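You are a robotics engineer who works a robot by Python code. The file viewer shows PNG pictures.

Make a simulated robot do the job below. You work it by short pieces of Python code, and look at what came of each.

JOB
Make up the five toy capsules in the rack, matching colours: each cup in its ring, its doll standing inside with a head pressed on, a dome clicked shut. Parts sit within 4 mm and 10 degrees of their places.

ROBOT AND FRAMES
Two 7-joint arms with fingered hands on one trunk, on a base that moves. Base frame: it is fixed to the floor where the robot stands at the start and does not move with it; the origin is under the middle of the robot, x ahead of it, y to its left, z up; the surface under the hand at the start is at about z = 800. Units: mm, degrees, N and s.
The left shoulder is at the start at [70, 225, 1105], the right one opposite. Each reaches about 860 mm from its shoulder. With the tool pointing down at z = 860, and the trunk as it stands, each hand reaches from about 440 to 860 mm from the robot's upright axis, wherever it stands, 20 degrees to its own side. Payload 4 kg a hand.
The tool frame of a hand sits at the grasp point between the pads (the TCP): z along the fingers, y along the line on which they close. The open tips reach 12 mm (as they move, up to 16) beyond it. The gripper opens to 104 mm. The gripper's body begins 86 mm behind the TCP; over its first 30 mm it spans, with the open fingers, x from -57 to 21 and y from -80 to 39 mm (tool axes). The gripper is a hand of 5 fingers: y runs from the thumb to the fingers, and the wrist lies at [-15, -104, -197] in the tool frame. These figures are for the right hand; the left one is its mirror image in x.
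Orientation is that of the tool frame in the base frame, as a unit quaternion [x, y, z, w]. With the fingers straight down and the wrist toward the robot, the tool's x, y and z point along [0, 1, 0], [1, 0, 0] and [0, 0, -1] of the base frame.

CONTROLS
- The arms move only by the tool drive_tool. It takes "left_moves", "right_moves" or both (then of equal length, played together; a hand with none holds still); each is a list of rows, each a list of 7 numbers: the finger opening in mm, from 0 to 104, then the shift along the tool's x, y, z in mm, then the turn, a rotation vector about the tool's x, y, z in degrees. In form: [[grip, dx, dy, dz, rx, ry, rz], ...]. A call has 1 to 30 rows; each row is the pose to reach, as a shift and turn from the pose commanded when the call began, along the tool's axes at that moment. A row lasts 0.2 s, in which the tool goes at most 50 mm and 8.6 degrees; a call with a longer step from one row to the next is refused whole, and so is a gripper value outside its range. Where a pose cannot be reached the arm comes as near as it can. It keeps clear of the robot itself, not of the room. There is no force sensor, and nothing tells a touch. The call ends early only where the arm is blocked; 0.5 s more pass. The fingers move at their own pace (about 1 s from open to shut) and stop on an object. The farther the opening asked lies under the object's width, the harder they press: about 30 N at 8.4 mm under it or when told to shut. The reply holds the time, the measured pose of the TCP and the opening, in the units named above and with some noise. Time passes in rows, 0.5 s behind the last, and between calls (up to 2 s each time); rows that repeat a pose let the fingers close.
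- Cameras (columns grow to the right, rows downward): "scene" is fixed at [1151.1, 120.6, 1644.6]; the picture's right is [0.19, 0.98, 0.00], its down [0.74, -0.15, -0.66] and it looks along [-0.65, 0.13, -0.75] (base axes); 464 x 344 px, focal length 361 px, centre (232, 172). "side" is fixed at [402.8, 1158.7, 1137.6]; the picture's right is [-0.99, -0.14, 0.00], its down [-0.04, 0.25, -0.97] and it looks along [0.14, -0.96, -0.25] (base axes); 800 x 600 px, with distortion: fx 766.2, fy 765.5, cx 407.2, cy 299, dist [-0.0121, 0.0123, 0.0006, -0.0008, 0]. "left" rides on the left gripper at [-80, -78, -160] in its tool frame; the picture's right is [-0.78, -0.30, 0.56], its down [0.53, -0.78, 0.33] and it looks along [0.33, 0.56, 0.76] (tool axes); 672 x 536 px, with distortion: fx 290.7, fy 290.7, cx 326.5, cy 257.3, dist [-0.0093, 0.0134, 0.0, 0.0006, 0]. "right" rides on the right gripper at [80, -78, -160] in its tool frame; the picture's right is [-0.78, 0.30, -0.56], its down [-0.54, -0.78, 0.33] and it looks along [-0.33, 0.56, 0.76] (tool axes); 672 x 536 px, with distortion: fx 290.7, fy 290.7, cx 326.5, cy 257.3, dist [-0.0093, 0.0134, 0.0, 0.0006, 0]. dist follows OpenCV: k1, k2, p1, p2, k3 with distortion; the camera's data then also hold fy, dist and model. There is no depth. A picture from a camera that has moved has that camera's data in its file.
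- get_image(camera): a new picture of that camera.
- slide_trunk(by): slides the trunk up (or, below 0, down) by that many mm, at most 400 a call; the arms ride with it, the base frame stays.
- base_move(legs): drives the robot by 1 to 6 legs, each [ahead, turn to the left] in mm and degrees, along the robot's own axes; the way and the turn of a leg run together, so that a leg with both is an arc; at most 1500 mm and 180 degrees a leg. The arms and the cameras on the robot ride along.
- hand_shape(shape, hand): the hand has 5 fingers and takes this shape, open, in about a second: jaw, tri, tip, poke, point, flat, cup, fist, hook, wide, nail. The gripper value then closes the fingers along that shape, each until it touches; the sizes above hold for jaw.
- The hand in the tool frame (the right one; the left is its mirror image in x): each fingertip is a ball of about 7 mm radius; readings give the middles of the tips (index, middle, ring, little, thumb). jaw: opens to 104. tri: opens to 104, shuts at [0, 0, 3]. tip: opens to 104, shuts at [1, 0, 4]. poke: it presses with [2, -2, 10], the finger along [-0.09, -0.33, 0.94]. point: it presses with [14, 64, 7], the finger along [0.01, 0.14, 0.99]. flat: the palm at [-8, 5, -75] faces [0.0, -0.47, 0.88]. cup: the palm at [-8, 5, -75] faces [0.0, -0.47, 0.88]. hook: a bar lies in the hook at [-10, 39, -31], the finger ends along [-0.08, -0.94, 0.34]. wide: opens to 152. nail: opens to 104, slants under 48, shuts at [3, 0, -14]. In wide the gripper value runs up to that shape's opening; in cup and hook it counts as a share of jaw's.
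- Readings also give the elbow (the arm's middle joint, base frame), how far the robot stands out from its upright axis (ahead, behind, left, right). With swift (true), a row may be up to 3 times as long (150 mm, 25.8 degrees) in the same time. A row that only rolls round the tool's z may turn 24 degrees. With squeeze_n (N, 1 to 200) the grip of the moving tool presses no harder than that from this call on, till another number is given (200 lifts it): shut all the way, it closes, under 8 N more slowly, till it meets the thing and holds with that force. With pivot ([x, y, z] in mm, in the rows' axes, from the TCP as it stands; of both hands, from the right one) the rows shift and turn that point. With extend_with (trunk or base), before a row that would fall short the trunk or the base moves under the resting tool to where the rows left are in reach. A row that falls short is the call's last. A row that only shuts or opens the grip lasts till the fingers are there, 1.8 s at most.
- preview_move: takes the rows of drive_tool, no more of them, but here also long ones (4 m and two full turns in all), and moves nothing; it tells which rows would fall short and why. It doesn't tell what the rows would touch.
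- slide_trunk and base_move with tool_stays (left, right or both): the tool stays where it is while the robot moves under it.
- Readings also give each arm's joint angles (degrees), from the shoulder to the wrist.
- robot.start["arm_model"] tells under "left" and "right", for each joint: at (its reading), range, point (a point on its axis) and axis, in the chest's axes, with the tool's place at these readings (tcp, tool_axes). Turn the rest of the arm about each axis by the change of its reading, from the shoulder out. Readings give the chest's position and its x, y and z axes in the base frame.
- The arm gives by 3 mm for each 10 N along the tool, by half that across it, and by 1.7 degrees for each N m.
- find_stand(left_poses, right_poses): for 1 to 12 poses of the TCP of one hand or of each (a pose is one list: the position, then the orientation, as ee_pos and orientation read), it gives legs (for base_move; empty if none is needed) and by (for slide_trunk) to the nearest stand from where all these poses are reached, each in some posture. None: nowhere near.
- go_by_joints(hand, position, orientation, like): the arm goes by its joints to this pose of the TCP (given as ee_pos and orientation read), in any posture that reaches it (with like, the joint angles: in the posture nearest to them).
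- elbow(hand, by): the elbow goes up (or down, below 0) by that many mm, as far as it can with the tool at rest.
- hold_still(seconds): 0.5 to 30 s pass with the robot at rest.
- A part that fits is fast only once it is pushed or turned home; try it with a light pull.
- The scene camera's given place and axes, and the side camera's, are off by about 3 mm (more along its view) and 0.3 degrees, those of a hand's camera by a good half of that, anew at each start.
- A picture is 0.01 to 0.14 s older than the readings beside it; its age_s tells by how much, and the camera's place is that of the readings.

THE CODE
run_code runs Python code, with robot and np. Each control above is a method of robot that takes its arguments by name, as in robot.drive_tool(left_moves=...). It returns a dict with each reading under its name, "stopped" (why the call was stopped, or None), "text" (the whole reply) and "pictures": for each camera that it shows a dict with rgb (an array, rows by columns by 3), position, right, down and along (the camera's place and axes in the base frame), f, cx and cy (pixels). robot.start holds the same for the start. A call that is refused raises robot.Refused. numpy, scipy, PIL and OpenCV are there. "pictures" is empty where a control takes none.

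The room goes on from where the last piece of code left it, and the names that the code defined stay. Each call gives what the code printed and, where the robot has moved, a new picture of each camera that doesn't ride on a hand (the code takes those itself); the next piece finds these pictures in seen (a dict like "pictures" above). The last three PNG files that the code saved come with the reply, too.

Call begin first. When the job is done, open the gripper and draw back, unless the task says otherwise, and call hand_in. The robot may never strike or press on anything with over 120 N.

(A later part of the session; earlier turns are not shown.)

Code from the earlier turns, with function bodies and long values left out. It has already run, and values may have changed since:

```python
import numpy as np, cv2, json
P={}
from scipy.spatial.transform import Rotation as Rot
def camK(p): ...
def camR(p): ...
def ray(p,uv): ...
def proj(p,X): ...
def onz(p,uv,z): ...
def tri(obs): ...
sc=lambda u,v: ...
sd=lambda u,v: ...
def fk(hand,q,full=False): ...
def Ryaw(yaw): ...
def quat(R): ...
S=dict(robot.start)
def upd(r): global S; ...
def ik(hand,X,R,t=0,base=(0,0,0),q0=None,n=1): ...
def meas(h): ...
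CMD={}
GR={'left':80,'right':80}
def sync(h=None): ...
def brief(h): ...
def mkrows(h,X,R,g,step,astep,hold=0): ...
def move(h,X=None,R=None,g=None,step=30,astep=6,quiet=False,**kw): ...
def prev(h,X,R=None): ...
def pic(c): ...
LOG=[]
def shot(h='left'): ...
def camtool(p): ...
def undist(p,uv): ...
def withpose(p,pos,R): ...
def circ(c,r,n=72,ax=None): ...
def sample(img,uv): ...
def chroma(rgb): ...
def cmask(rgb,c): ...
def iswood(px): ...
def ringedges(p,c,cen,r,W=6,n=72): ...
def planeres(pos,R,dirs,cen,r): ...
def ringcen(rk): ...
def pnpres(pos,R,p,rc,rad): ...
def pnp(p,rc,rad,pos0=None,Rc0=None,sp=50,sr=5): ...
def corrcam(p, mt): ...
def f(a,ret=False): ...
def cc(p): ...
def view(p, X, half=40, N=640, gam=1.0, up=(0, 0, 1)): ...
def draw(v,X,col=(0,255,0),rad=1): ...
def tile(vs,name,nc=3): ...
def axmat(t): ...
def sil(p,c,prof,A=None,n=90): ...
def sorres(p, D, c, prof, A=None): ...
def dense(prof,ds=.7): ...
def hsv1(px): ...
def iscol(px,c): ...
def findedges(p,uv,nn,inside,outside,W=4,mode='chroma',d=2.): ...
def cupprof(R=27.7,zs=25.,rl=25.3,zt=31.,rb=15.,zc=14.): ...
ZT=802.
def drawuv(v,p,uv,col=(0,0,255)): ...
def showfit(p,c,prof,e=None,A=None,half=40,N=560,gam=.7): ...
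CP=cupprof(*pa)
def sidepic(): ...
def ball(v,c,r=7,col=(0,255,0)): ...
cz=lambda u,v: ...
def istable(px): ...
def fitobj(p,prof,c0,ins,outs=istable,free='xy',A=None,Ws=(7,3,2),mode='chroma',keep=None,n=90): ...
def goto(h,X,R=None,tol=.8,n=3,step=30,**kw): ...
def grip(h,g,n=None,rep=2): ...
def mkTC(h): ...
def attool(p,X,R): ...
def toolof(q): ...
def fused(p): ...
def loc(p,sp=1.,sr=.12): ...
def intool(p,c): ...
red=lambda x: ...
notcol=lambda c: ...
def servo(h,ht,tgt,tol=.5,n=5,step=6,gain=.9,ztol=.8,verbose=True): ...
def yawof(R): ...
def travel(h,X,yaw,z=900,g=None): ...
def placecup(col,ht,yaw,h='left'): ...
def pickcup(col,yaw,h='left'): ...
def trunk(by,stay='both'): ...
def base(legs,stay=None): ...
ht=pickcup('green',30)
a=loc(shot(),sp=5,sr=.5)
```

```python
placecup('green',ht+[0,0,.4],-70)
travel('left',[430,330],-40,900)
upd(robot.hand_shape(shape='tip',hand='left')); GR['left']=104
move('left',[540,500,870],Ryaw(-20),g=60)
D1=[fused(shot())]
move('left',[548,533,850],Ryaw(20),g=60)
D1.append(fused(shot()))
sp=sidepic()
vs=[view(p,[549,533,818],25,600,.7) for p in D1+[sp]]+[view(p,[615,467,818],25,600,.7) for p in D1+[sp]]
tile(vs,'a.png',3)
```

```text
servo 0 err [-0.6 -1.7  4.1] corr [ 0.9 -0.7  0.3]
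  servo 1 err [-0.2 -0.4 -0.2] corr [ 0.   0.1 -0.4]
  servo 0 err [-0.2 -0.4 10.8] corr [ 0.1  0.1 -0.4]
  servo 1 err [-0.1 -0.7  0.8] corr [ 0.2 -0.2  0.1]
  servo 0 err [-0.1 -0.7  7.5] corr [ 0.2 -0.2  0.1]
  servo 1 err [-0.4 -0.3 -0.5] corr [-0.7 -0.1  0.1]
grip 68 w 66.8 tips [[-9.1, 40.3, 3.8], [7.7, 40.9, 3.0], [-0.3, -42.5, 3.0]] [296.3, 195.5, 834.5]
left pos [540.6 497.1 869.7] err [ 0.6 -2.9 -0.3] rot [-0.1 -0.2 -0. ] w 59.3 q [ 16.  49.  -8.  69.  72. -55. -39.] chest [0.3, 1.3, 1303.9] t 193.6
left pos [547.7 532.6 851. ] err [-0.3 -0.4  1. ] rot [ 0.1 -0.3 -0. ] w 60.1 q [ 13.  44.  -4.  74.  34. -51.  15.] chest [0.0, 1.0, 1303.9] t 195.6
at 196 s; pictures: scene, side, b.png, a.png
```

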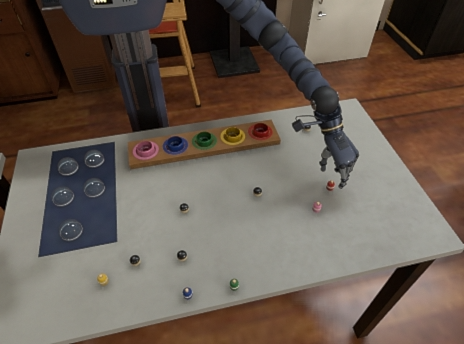

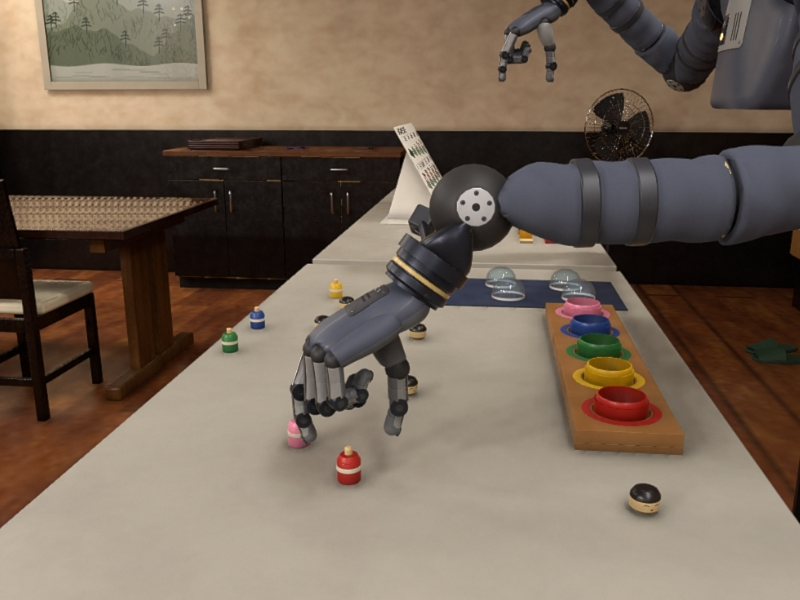

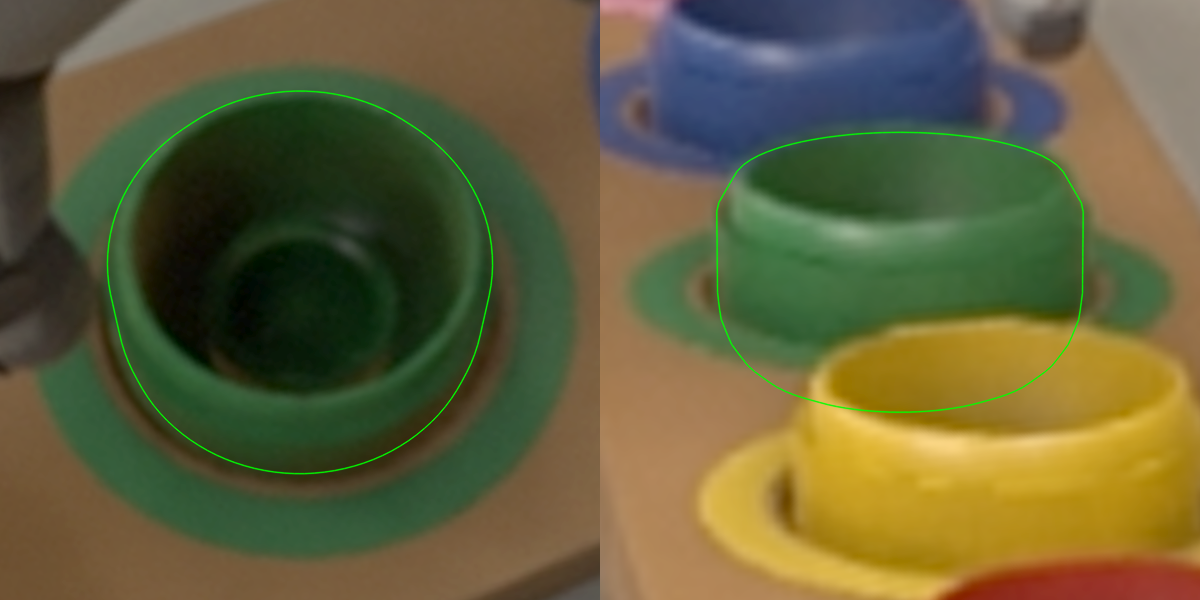

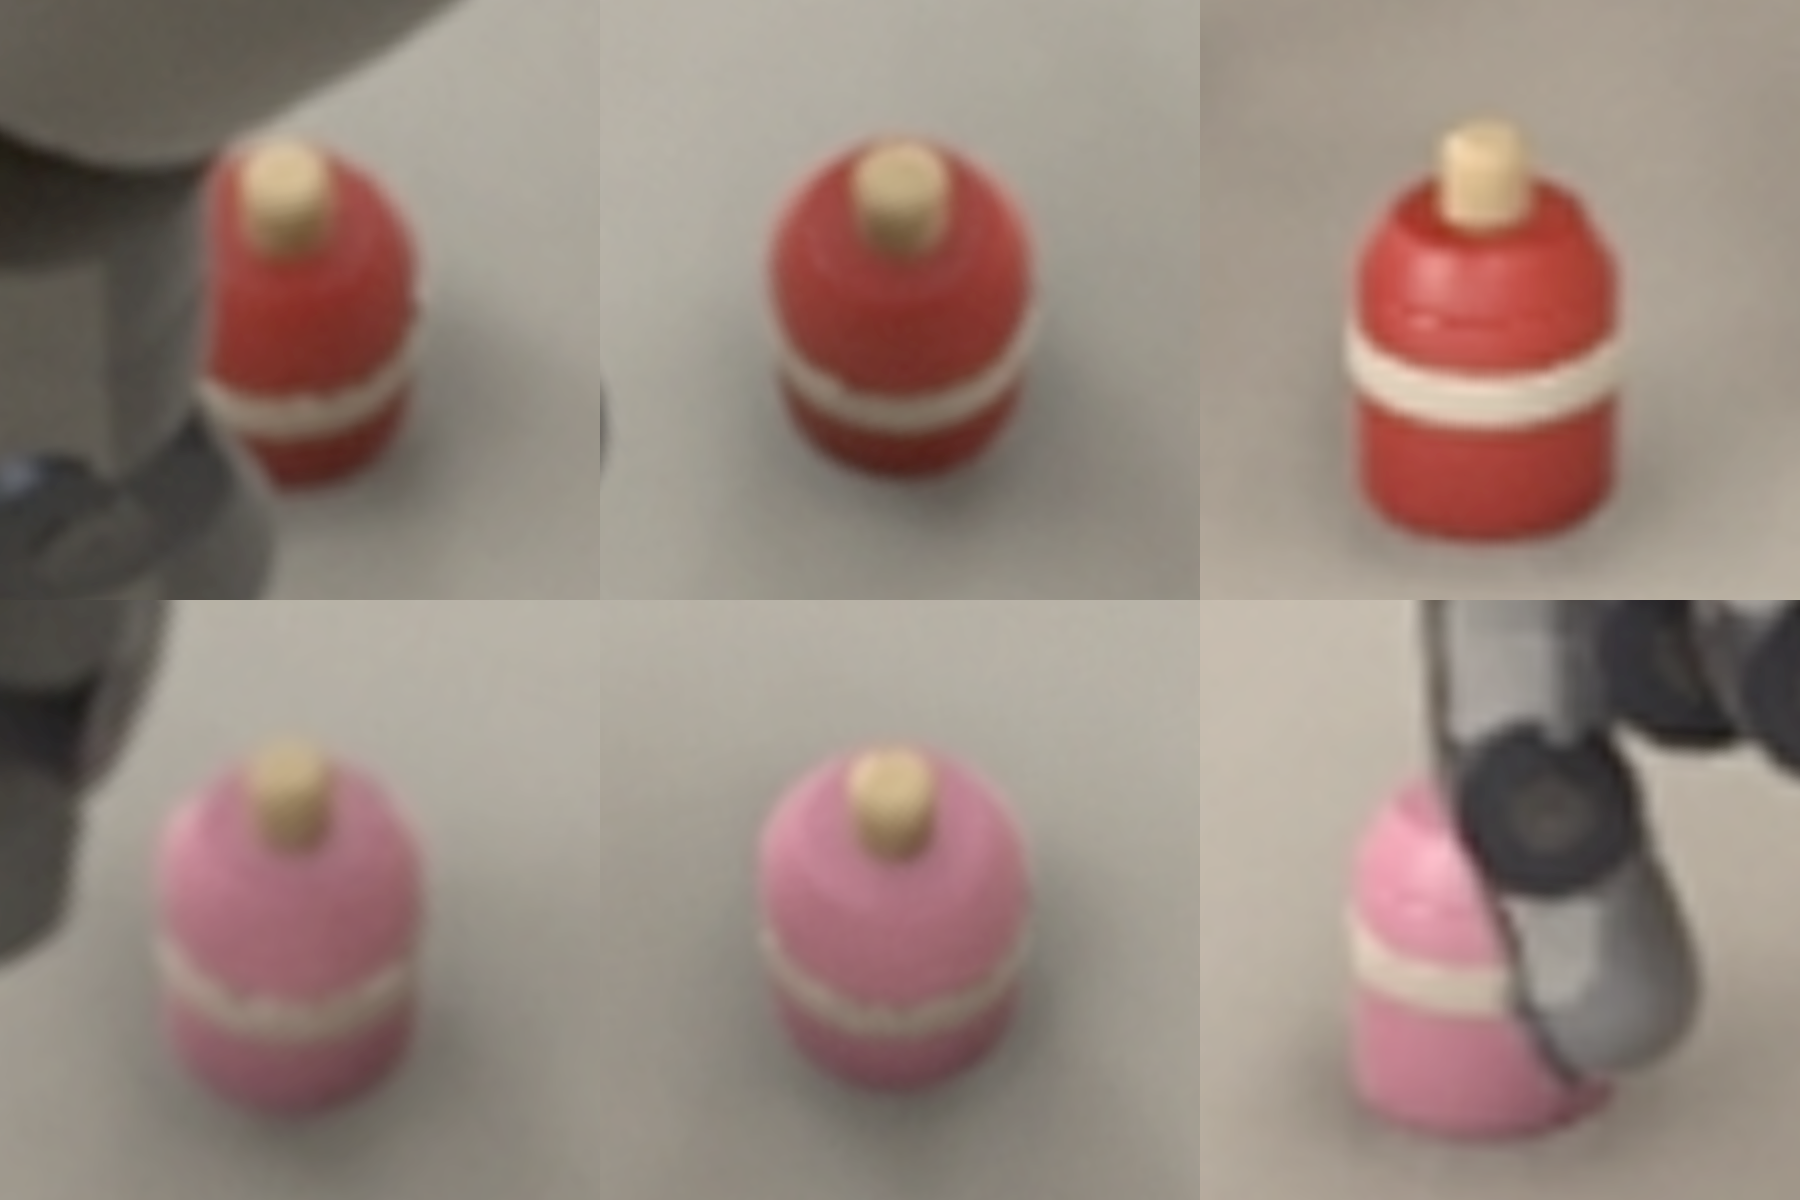

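```python
for p in LOG: 
    if p['i']>20: print(p['i'],p['cmd'][0].round(0),round(yawof(p['cmd'][1])),end='; ')
# pink cup views on the table
pv=[p for p in LOG if abs(p['cmd'][0][0]-746)<8 and abs(p['cmd'][0][1]-436)<8]
yv=[p for p in LOG if abs(p['cmd'][0][0]-567)<8 and abs(p['cmd'][0][1]-620)<8]
vs=[]
for p,col,c in [(pv[0],'pink',[746.6,435.6,802]),(pv[2],'pink',[746.6,435.6,802]),(yv[2],'yellow',[568,619.5,802])]:
    a=fused(p); c,e,res=fitobj(a,CP,c,lambda x:iscol(x,col),Ws=(4,2))
    v=view(a,c+[0,0,18],30,600,.8); vs.append(dict(v,rgb=v['rgb'].copy()))
    draw(v,circ(c+[0,0,31],23.3,36),(0,255,0)); draw(v,circ(c+[0,0,10],15,24),(0,0,255)); draw(v,circ(c+[0,0,10],12,24),(0,255,255)); draw(v,circ(c+[0,0,4],12,24),(255,255,255)); vs.append(v)
tile(vs[0::2]+vs[1::2],'a.png',3)
```

```text
21 [289. 386. 846.] -70; 22 [290. 385. 847.] -70; 23 [290. 386. 847.] -70; 24 [290. 386. 847.] -70; 25 [290. 386. 838.] -70; 26 [291. 386. 839.] -70; 27 [291. 386. 839.] -70; 28 [291. 386. 834.] -70; 29 [291. 386. 834.] -70; 30 [291. 386. 877.] -70; 31 [523. 421. 868.] -40; 32 [523. 421. 853.] -40; 33 [524. 421. 828.] -40; 34 [524. 421. 883.] -40; 35 [299. 101. 860.] -70; 36 [300. 102. 854.] -70; 37 [300. 102. 854.] -70; 38 [300. 102. 842.] -70; 39 [300. 102. 842.] -70; 40 [300. 102. 842.] -70; 41 [299. 102. 836.] -70; 42 [299. 102. 835.] -70; 43 [299. 102. 880.] -70; 44 [567. 621. 868.] 15; 45 [567. 619. 850.] 15; 46 [568. 619. 827.] 15; 47 [569. 618. 829.] 15; 48 [569. 619. 828.] 15; 49 [569. 619. 883.] 15; 50 [293. 290. 860.] -70; 51 [293. 291. 853.] -70; 52 [293. 290. 854.] -70; 53 [293. 290. 854.] -70; 54 [293. 290. 843.] -70; 55 [293. 290. 843.] -70; 56 [294. 290. 836.] -70; 57 [294. 290. 881.] -70; 58 [745. 437. 868.] 12; 59 [746. 436. 852.] 12; 60 [746. 435. 828.] 12; 61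 [745. 434. 829.] 12; 62 [745. 434. 884.] 12; 63 [303.   5. 859.] -70; 64 [303.   6. 852.] -70; 65 [303.   6. 852.] -70; 66 [303.   6. 842.] -70; 67 [303.   6. 842.] -70; 68 [303.   6. 833.] -70; 69 [303.   6. 878.] -70; 70 [613. 294. 931.] -9; 71 [725. 592. 868.] 30; 72 [728. 592. 852.] 30; 73 [728. 591. 829.] 30; 74 [728. 592. 828.] 30; 75 [728. 592. 883.] 30; 76 [400. 280. 900.] -50; 77 [296. 195. 859.] -70; 78 [297. 197. 855.] -70; 79 [297. 197. 855.] -70; 80 [297. 197. 844.] -70; 81 [297. 197. 844.] -70; 82 [297. 197. 837.] -70; 83 [297. 197. 882.] -70; 84 [540. 500. 870.] -20; 85 [548. 533. 850.] 20;
at 196 s; pictures: a.png
```

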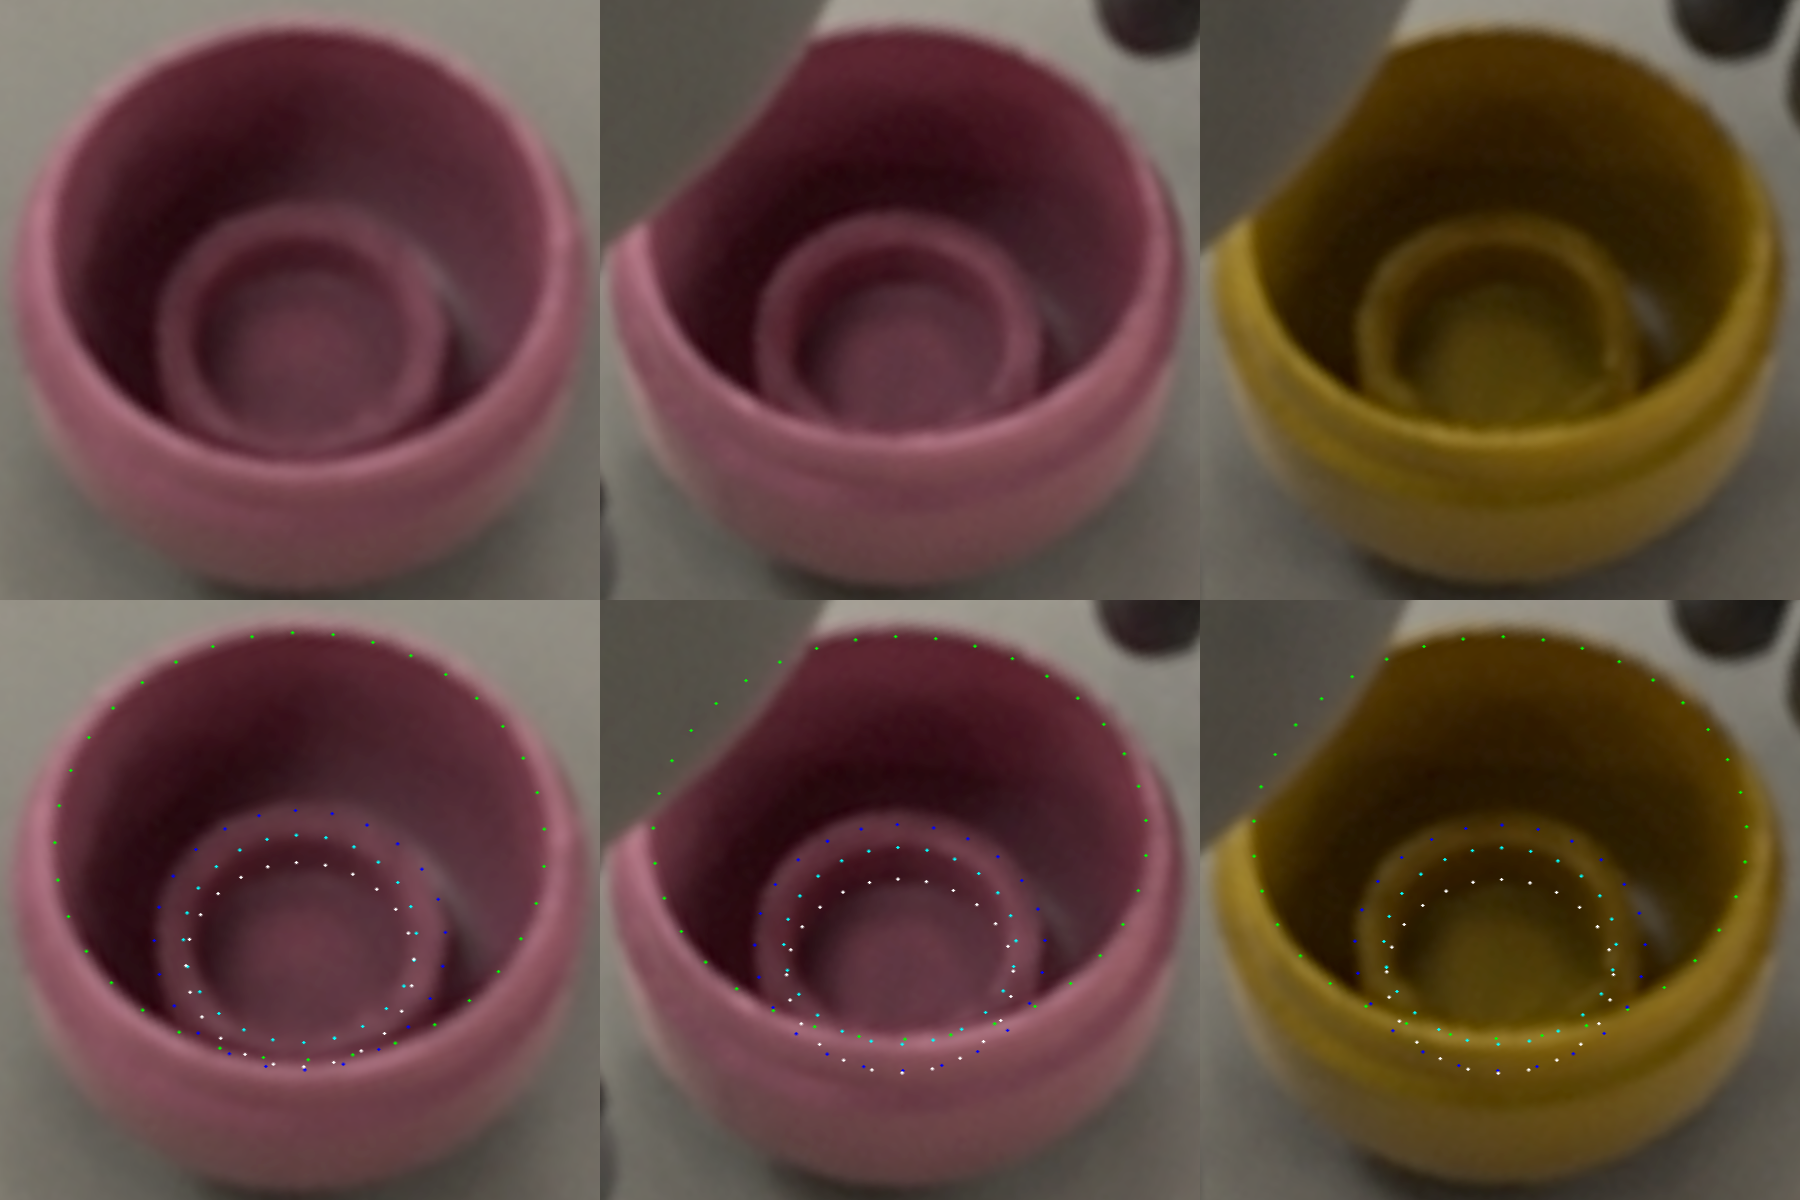

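```python
move('left',[540,533,930],quiet=True)
move('left',[470,700,980],Ryaw(8),g=30)
vs=[]
def closeup():
    X,R=meas('left'); v=view(sidepic(),X+[0,0,8],35,600,.7); T=np.array(S['left_fingertips'])@R.T+X
    for i in(0,4): draw(v,T[i],(0,255,0),3)
    draw(v,X,(255,0,0),3); return v
for g in (22,14,7):
    grip('left',g,7,3); vs.append(closeup())
grip('left',40)
upd(robot.hand_shape(shape='nail',hand='left'))
for g in (30,20,7):
    grip('left',g,7,3); vs.append(closeup())
tile(vs,'a.png',3)
```

```text
left pos [468.2 699.4 980.5] err [-1.8 -0.6  0.5] rot [-0.1 -0.3 -0.1] w 29.8 q [  8.  63.  14.  61.  73. -61. -28.] chest [-0.1, 1.5, 1303.9] t 198.6
grip 22 w 20.6 tips [[0.0, 18.3, 4.2], [9.2, -3.7, -46.7], [0.0, -18.4, 2.9]] [468.4, 699.0, 980.7]
grip 14 w 13.4 tips [[-1.6, 14.3, 4.4], [9.2, -3.7, -46.7], [-0.5, -15.5, 2.4]] [468.3, 698.9, 980.6]
grip 7 w 4.7 tips [[-0.6, 10.2, 4.3], [9.2, -3.7, -46.7], [0.0, -11.3, 3.0]] [468.3, 698.9, 980.6]
grip 40 w 36.2 tips [[0.8, 26.7, 4.0], [9.2, -3.7, -46.7], [0.6, -27.1, 3.1]] [468.3, 698.9, 980.6]
grip 30 w 29.3 tips [[-1.1, 22.3, -13.8], [9.2, -3.7, -46.7], [-2.0, -22.8, -14.6]] [468.3, 698.9, 980.6]
grip 20 w 19.4 tips [[-3.1, 16.7, -13.2], [9.2, -3.7, -46.7], [-2.5, -18.1, -15.2]] [468.3, 698.9, 980.7]
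grip 7 w 8.0 tips [[-4.3, 11.1, -12.9], [9.2, -3.7, -46.7], [-2.7, -11.6, -14.5]] [468.3, 698.9, 980.6]
at 210 s; pictures: scene, side, a.png
```

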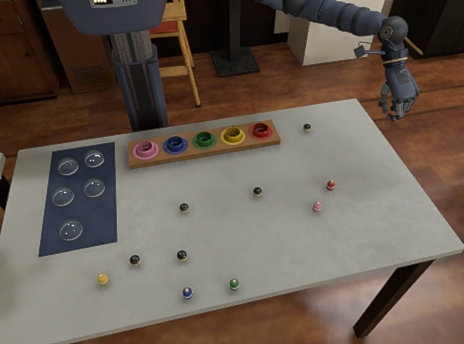

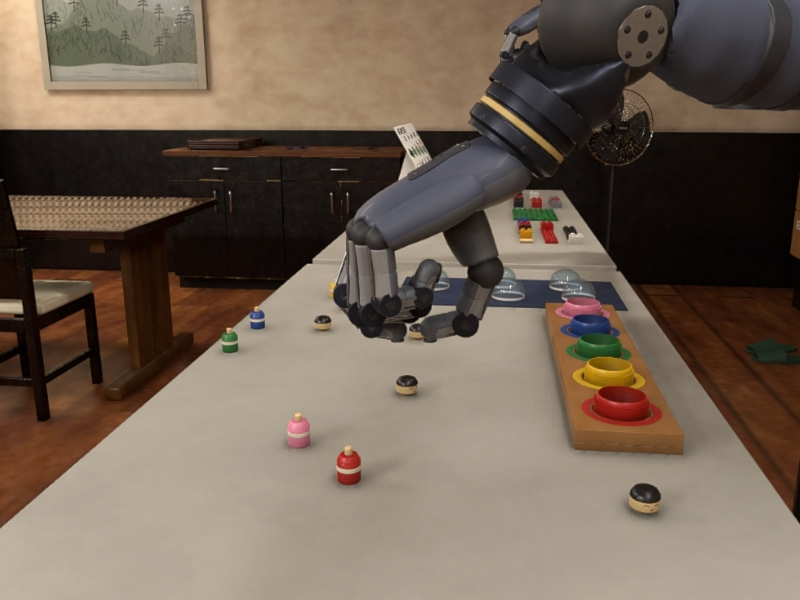

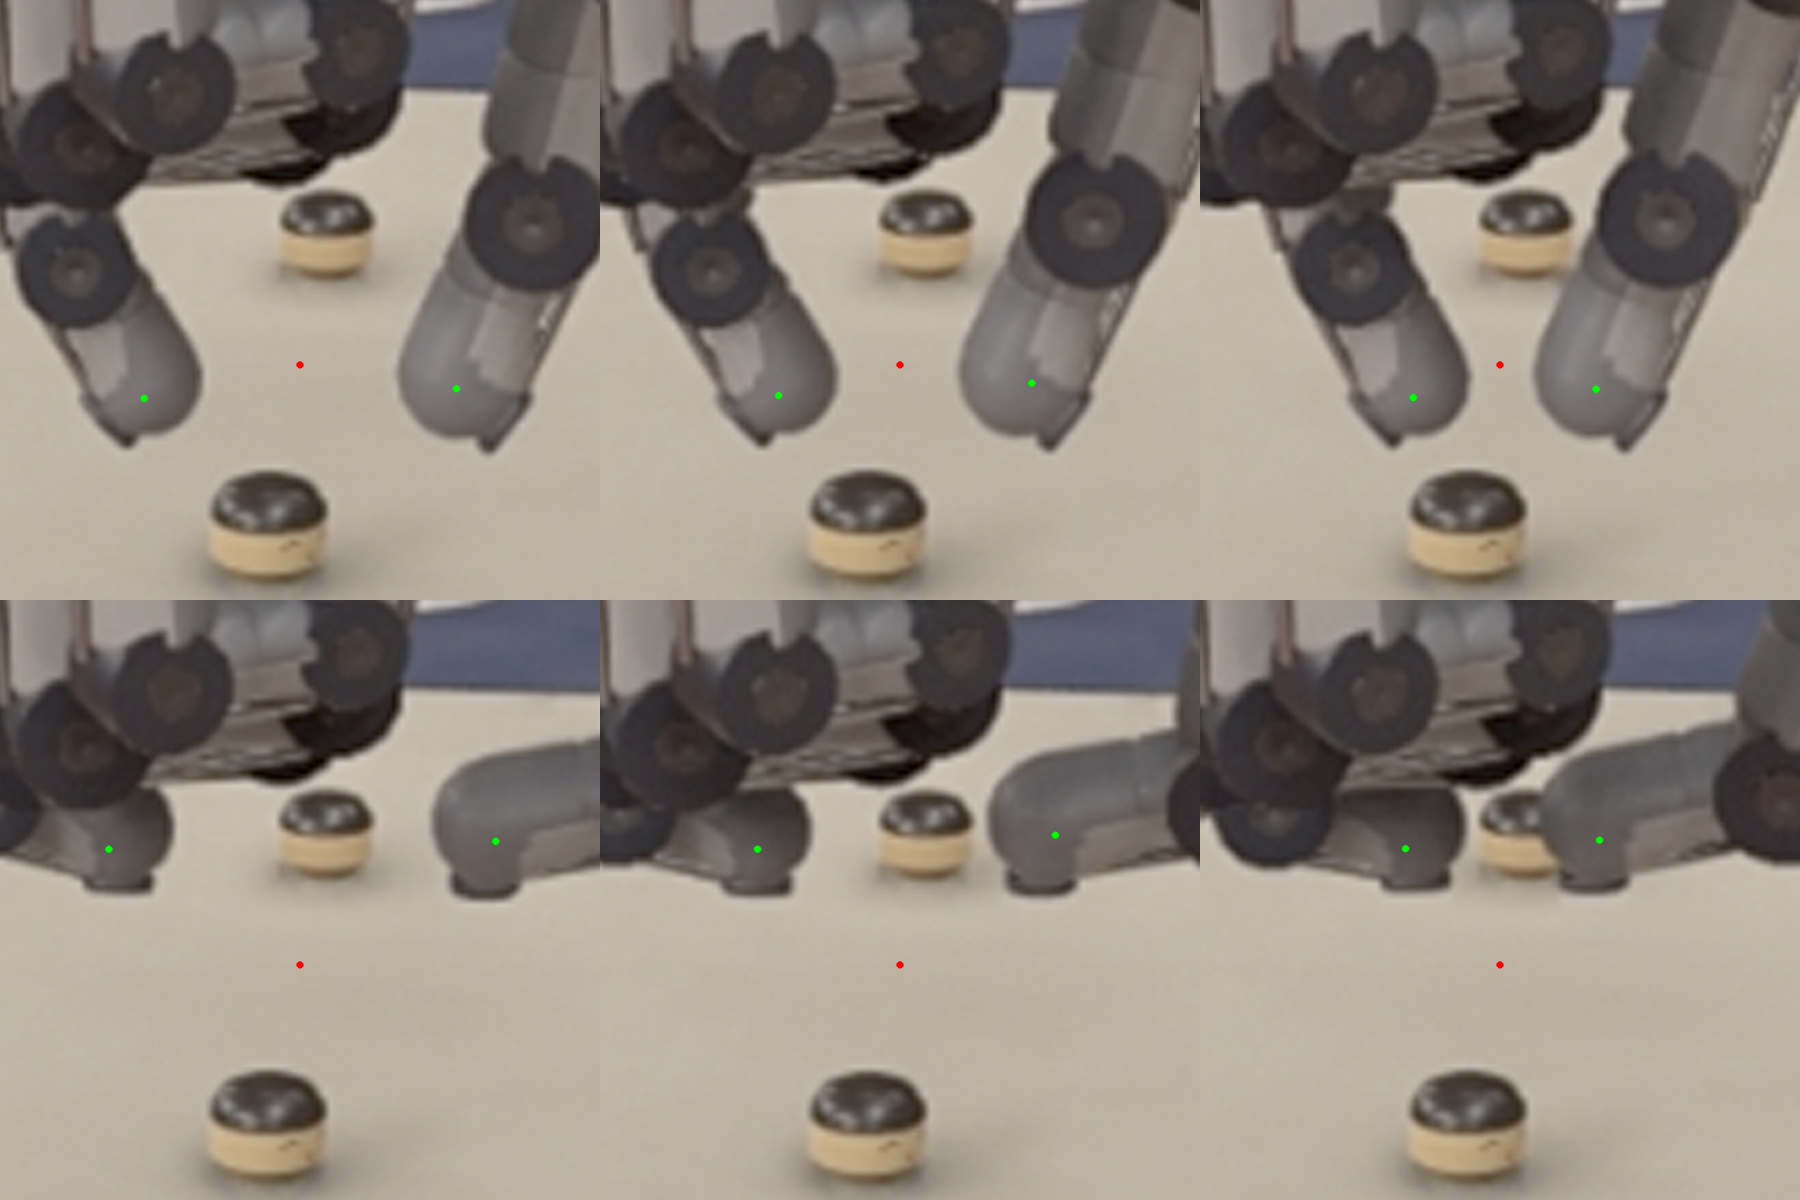

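```python
grip('left',45)
upd(robot.hand_shape(shape='tip',hand='left')); GR['left']=104
def dollprof(R=11.,zc=20.,rt=7.5,zt=25.3,rm=10.): return np.array([(R-.7,0),(R,.7),(R,zc),(rm,(zc+zt)/2),(rt,zt)])
DP=dollprof()
c=np.array([549,533,ZT]); 
views=[D1[1],P['side_c']]; pa2=np.array([11,20,7.5,25.3,10.])
cs=[fitobj(D1[1],DP,c,red,Ws=(4,2),n=60)[0]]*2; print(cs[0])
for p,cn,c in [(D1[1],'red',cs[0]),(D1[1],'pink',[615,467,ZT]),(P['side_c'],'red',cs[0]),(P['side_c'],'pink',[615,467,ZT])]:
    c,e,res=fitobj(p,DP,c,lambda x:iscol(x,cn),Ws=(4,2),n=60); print(c,res,len(e)); vs.append(showfit(p,c,DP,e,half=25,N=450))
tile(vs[-4:],'b.png',4)
move('left',[549,533,930],Ryaw(13),g=34,quiet=True)
move('left',[549,533,856],step=15,quiet=True)
c=cs[0]; R=CMD['left'][1]; off=np.array([0,-.3,0])
for z in (846,837,837,837):
    a=fused(shot()); c,e,res=fitobj(a,DP,c,red,Ws=(4,2),n=60); it=intool(a,c); print(c,res,len(e),it)
    if np.linalg.norm(it-[0,-.3,35])<.8: break
    move('left',CMD['left'][0]+(np.r_[(c-R@off)[:2],z]-a['tool'][0])*np.array([.8,.8,1 if abs(z-a['tool'][0][2])>3 else .7]),step=8,quiet=True)
grip('left',20,7)
a=fused(shot()); c,e,res=fitobj(a,DP,c,red,Ws=(4,2),n=60); it=intool(a,c); print(c,res,len(e),it)
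tile([showfit(a,c,DP,e,half=35,N=700),showfit(sidepic(),c,DP,half=35,N=700)],'a.png',2)
```

```text
grip 45 w 43.9 tips [[-1.0, 30.2, -14.1], [9.2, -3.7, -46.7], [-0.6, -29.6, -14.8]] [468.3, 698.9, 980.6]
[550.  534.8 802. ]
[550.  534.8 802. ] 0.3118772135902245 49
[615.8 467.8 802. ] 0.11845380849722317 44
[549.6 535.5 802. ] 0.18789418328239277 50
[615.4 469.3 802. ] 0.13180584064505427 48
[549.7 535.6 802. ] 0.3167963470527892 49 [ 2.3  2.2 55.1]
[550.3 535.  802. ] 0.3242658342393525 48 [ 1.2 -0.7 44.6]
[549.9 534.4 802. ] 0.26985541248145406 47 [ 0.  -1.  35.3]
[550.2 533.8 802. ] 0.32500280521399816 47 [-0.8 -0.5 33.8]
grip 20 w 21.4 tips [[-0.3, 16.6, 3.9], [8.8, -3.6, -47.2], [0.3, -17.3, 3.1]] [551.4, 534.6, 836.2]
[549.7 533.9 802. ] 0.3493482424004033 36 [-0.6 -1.1 34. ]
at 220 s; pictures: scene, side, b.png, a.png
```

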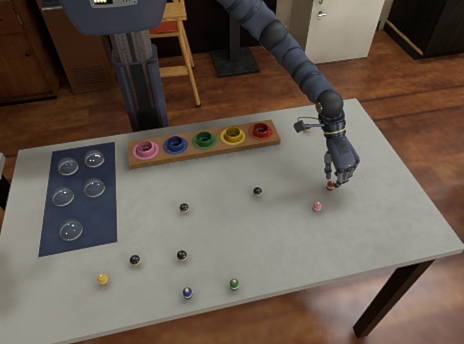

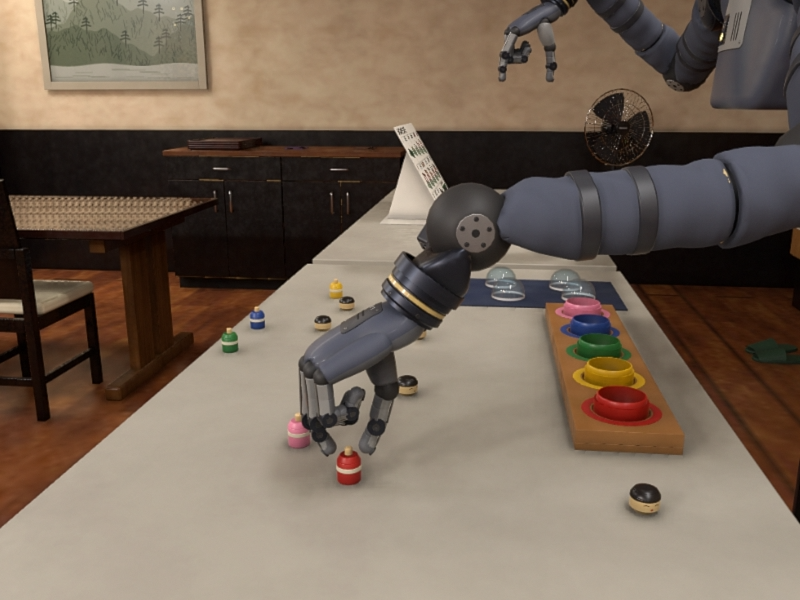

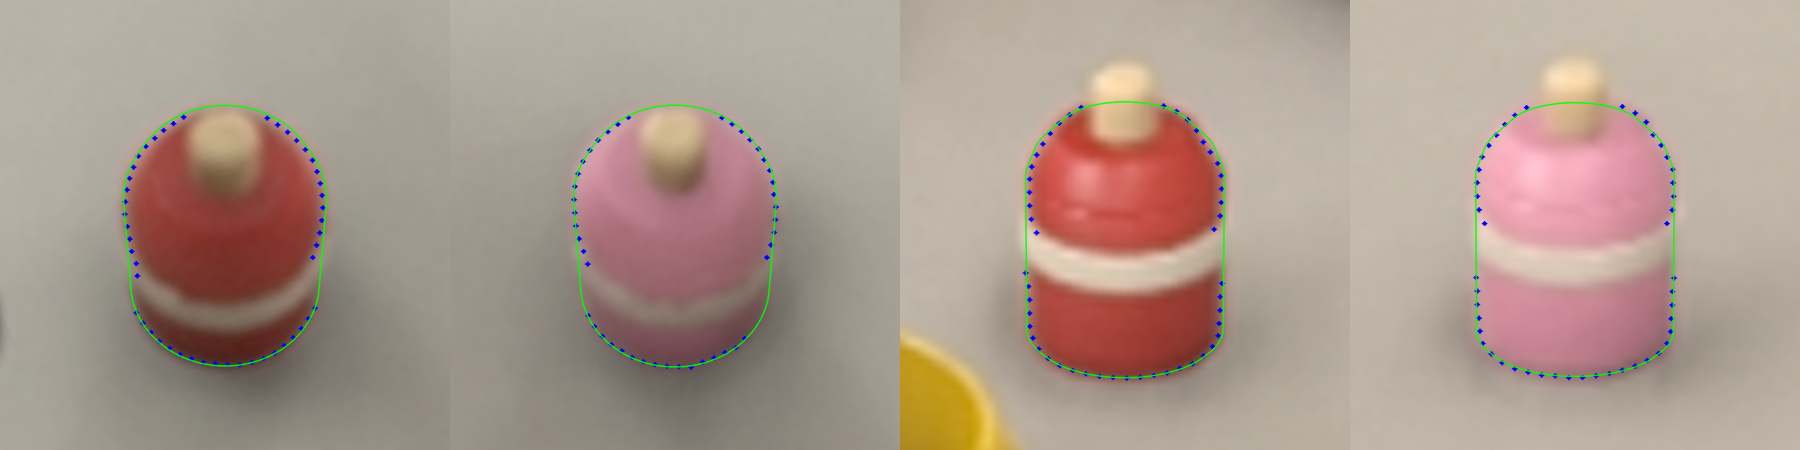

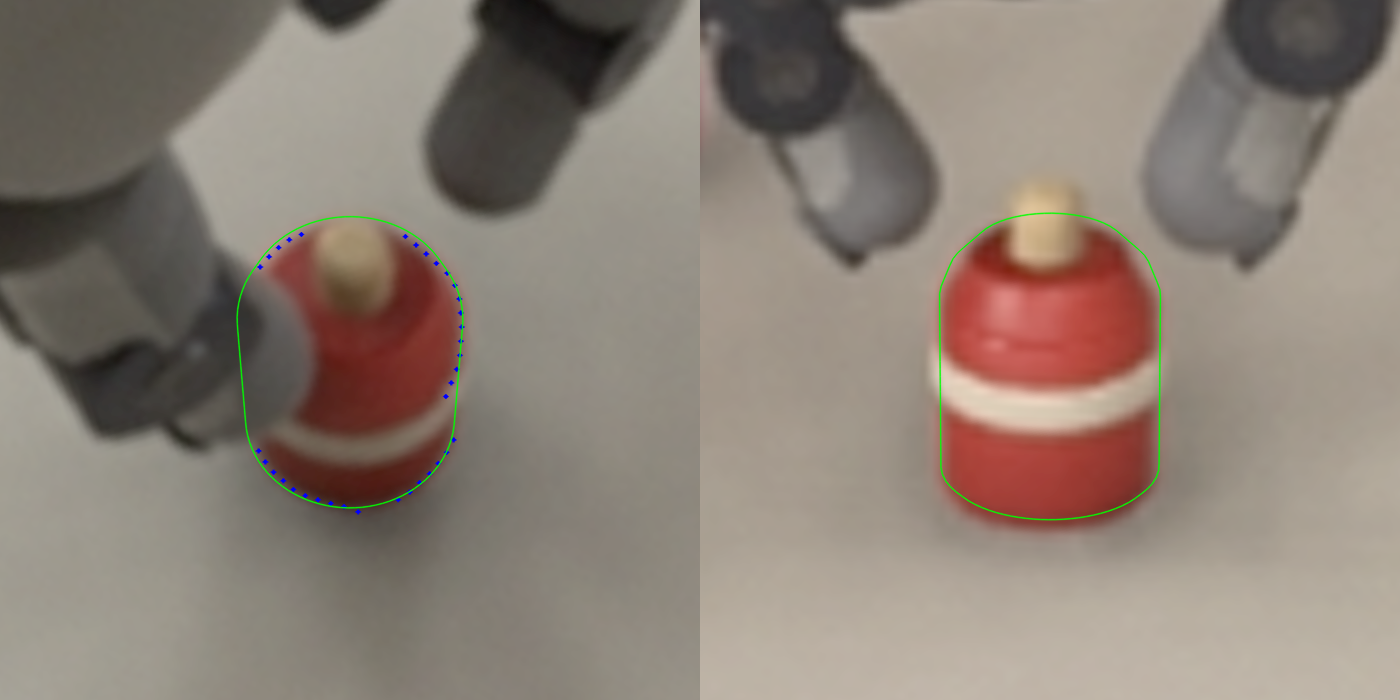

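```python
DP=dollprof(10.85,19.8,7.2,25,9.7)
move('left',CMD['left'][0]-[0,0,1.3])
a=fused(shot()); c,e,res=fitobj(a,DP,c,red,Ws=(4,2),n=60); it=intool(a,c); print(c,res,len(e),it)
v0=[showfit(a,c,DP,e,half=30,N=600),showfit(sidepic(),c,DP,half=30,N=600)]
tile(v0,'a.png',2)
```

```text
left pos [551.  534.6 834.7] err [ 1.2 -1.3 -0. ] rot [ 0.3 -0.2 -0.3] w 21.4 q [ 14.  44.  -6.  68.  43. -47.   2.] chest [0.0, 1.1, 1303.9] t 220.1
[549.5 533.9 802. ] 0.2248988333162536 36 [-0.6 -0.9 33.1]
at 220 s; pictures: scene, side, a.png
```

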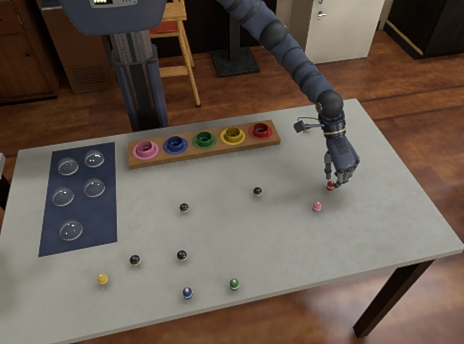

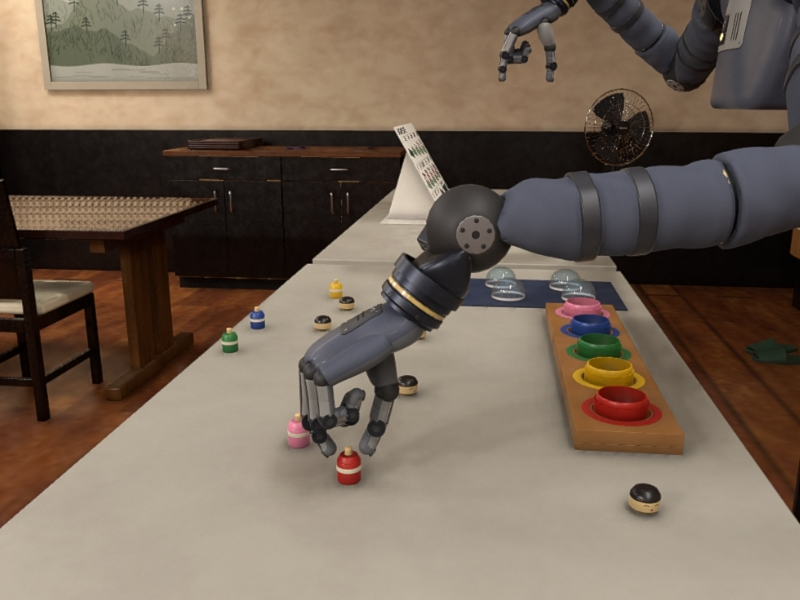

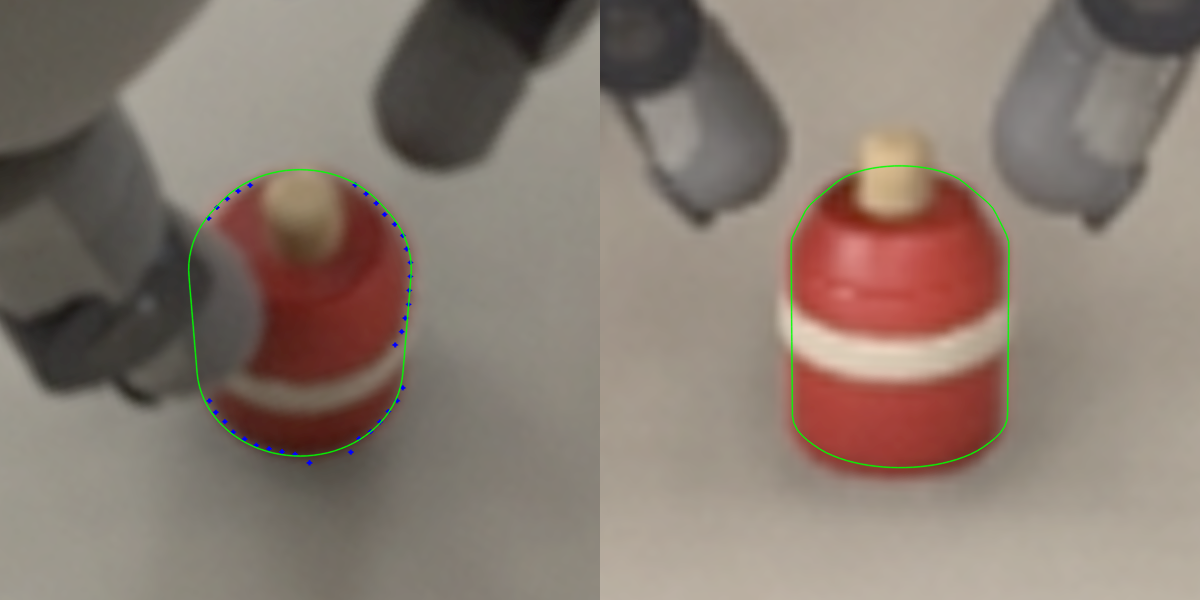

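```python
grip('left',13,4)
grip('left',0,4,5)
a=fused(shot()); v0=[showfit(a,c,DP,half=30,N=600),showfit(sidepic(),c,DP,half=30,N=600)]
move('left',CMD['left'][0]+[0,0,4],step=2)
upd(robot.hold_still(seconds=1.5))
a=fused(shot()); X,R=a['tool']; c1=X+R@it; print(S['left_width'],S['left_fingertips'])
v0+=[showfit(a,c1,DP,half=30,N=600),showfit(sidepic(),c1,DP,half=30,N=600)]
tile(v0,'a.png',2)
```

```text
grip 13 w 12.1 tips [[-1.2, 13.3, 4.1], [8.5, -4.4, -47.7], [0.1, -13.2, 3.6]] [551.1, 534.6, 834.7]
grip 0 w 4.8 tips [[-1.7, 8.4, 3.7], [8.4, -3.0, -54.1], [-0.1, -8.5, 3.0]] [551.1, 534.5, 835.2]
left pos [549.  533.8 837.7] err [-0.8 -2.1 -1. ] rot [ 0.3 -0.2 -0.3] w 4.3 q [ 14.  44.  -5.  69.  43. -48.   2.] chest [0.0, 1.0, 1303.9] t 224.1
4.2 [[-1.7, 8.4, 3.7], [8.4, -4.4, -53.6], [24.3, -5.4, -61.5], [36.8, -6.3, -66.9], [-0.1, -8.5, 3.0]]
at 226 s; pictures: scene, side, a.png
```

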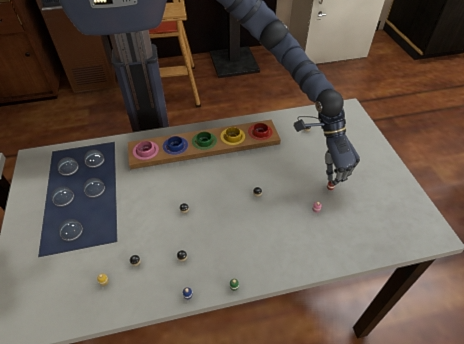

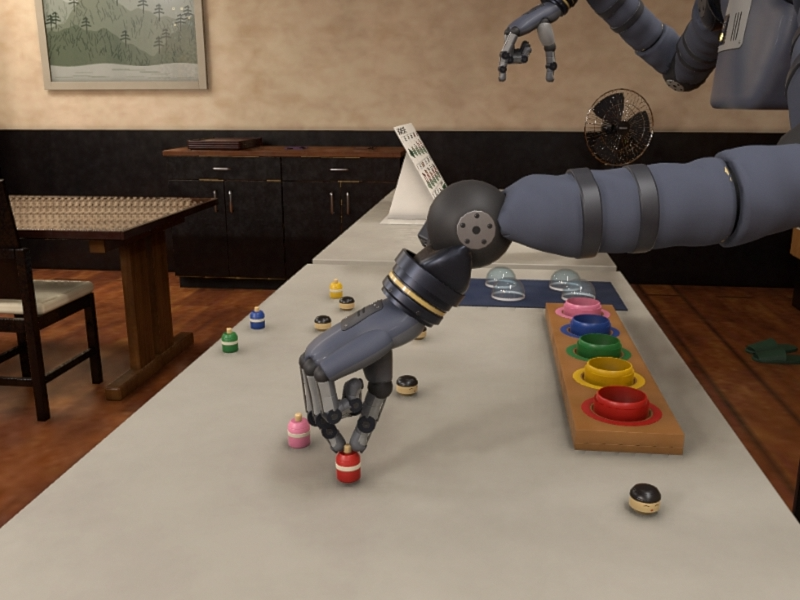

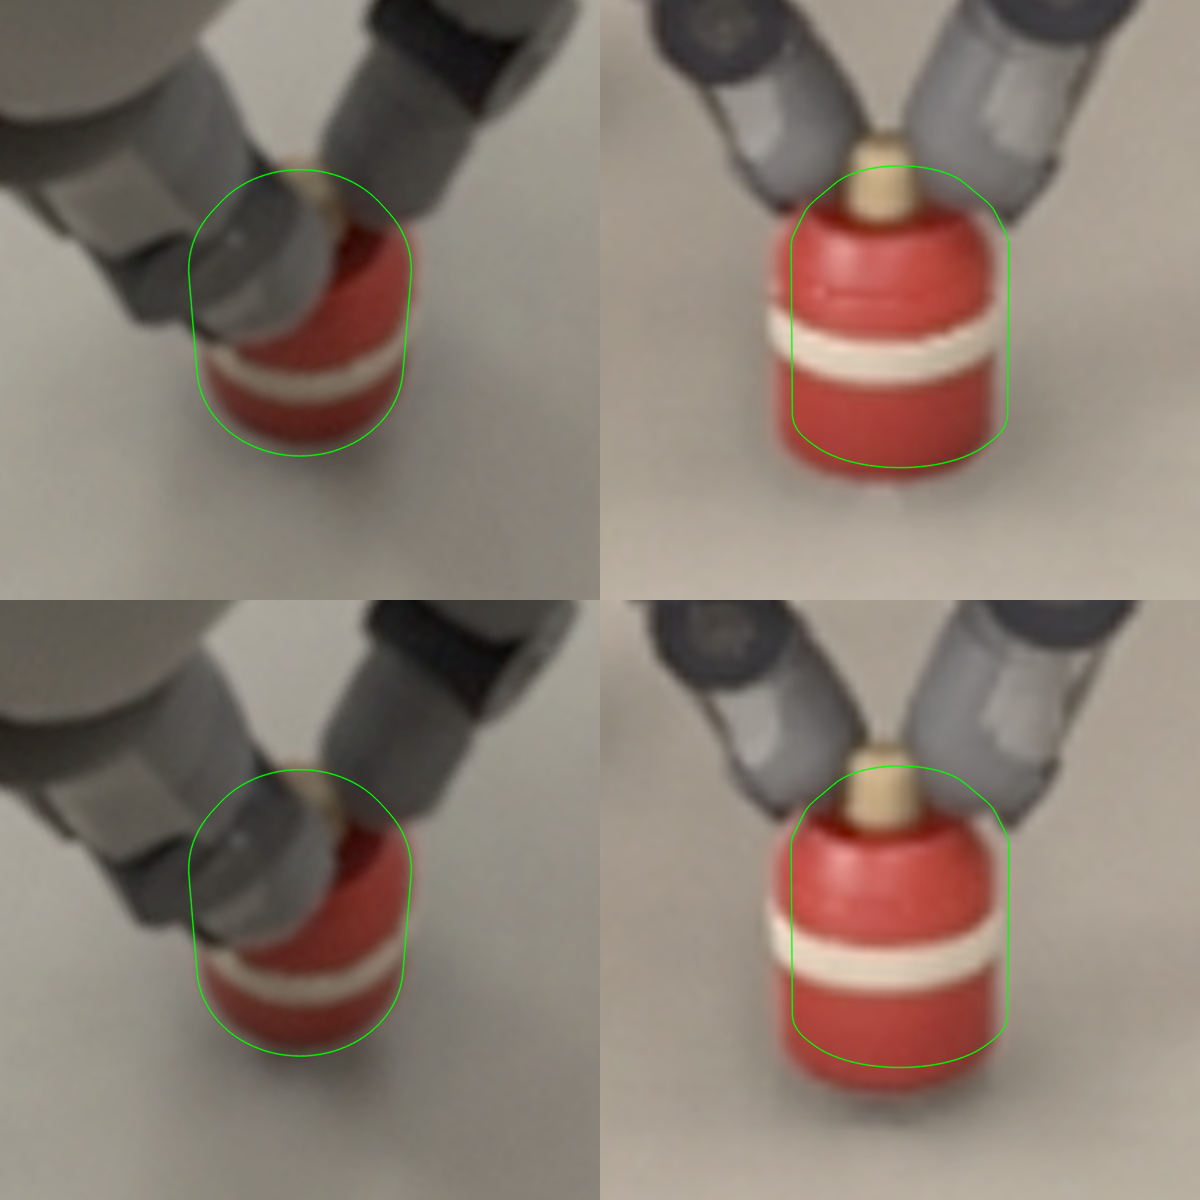

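```python
def raw(p,N=450): return cv2.resize(p['rgb'][275:365,295:385],(N,N),interpolation=cv2.INTER_CUBIC)
ims=[raw(LOG[-2]),raw(LOG[-1])]
move('left',CMD['left'][0]+[0,0,1.5],quiet=True)
upd(robot.drive_tool(left_moves=[[0,15,0,0,0,0,0],[0,0,0,0,0,0,0],[0,0,-15,0,0,0,0],[0,0,0,0,0,0,0]]*2))
a=fused(shot()); ims.append(raw(a))
upd(robot.hold_still(seconds=15))
a=fused(shot()); ims.append(raw(a)); print(S['left_width'],S['left_fingertips'])
X,R=a['tool']; c1=X+R@[0,.3,33.3]
for im in ims:
    for k in range(0,450,50): im[k,::4]=[0,255,0]; im[::4,k]=[0,255,0]
tile(ims,'b.png',4)
tile([showfit(a,c1,DP,half=30,N=600),showfit(sidepic(),c1,DP,half=30,N=600)],'a.png',2)
```

```text
4.2 [[-1.7, 8.4, 3.7], [8.4, -4.4, -53.6], [24.3, -5.4, -61.5], [36.8, -6.3, -66.9], [-0.1, -8.5, 3.0]]
at 243 s; pictures: scene, side, b.png, a.png
```

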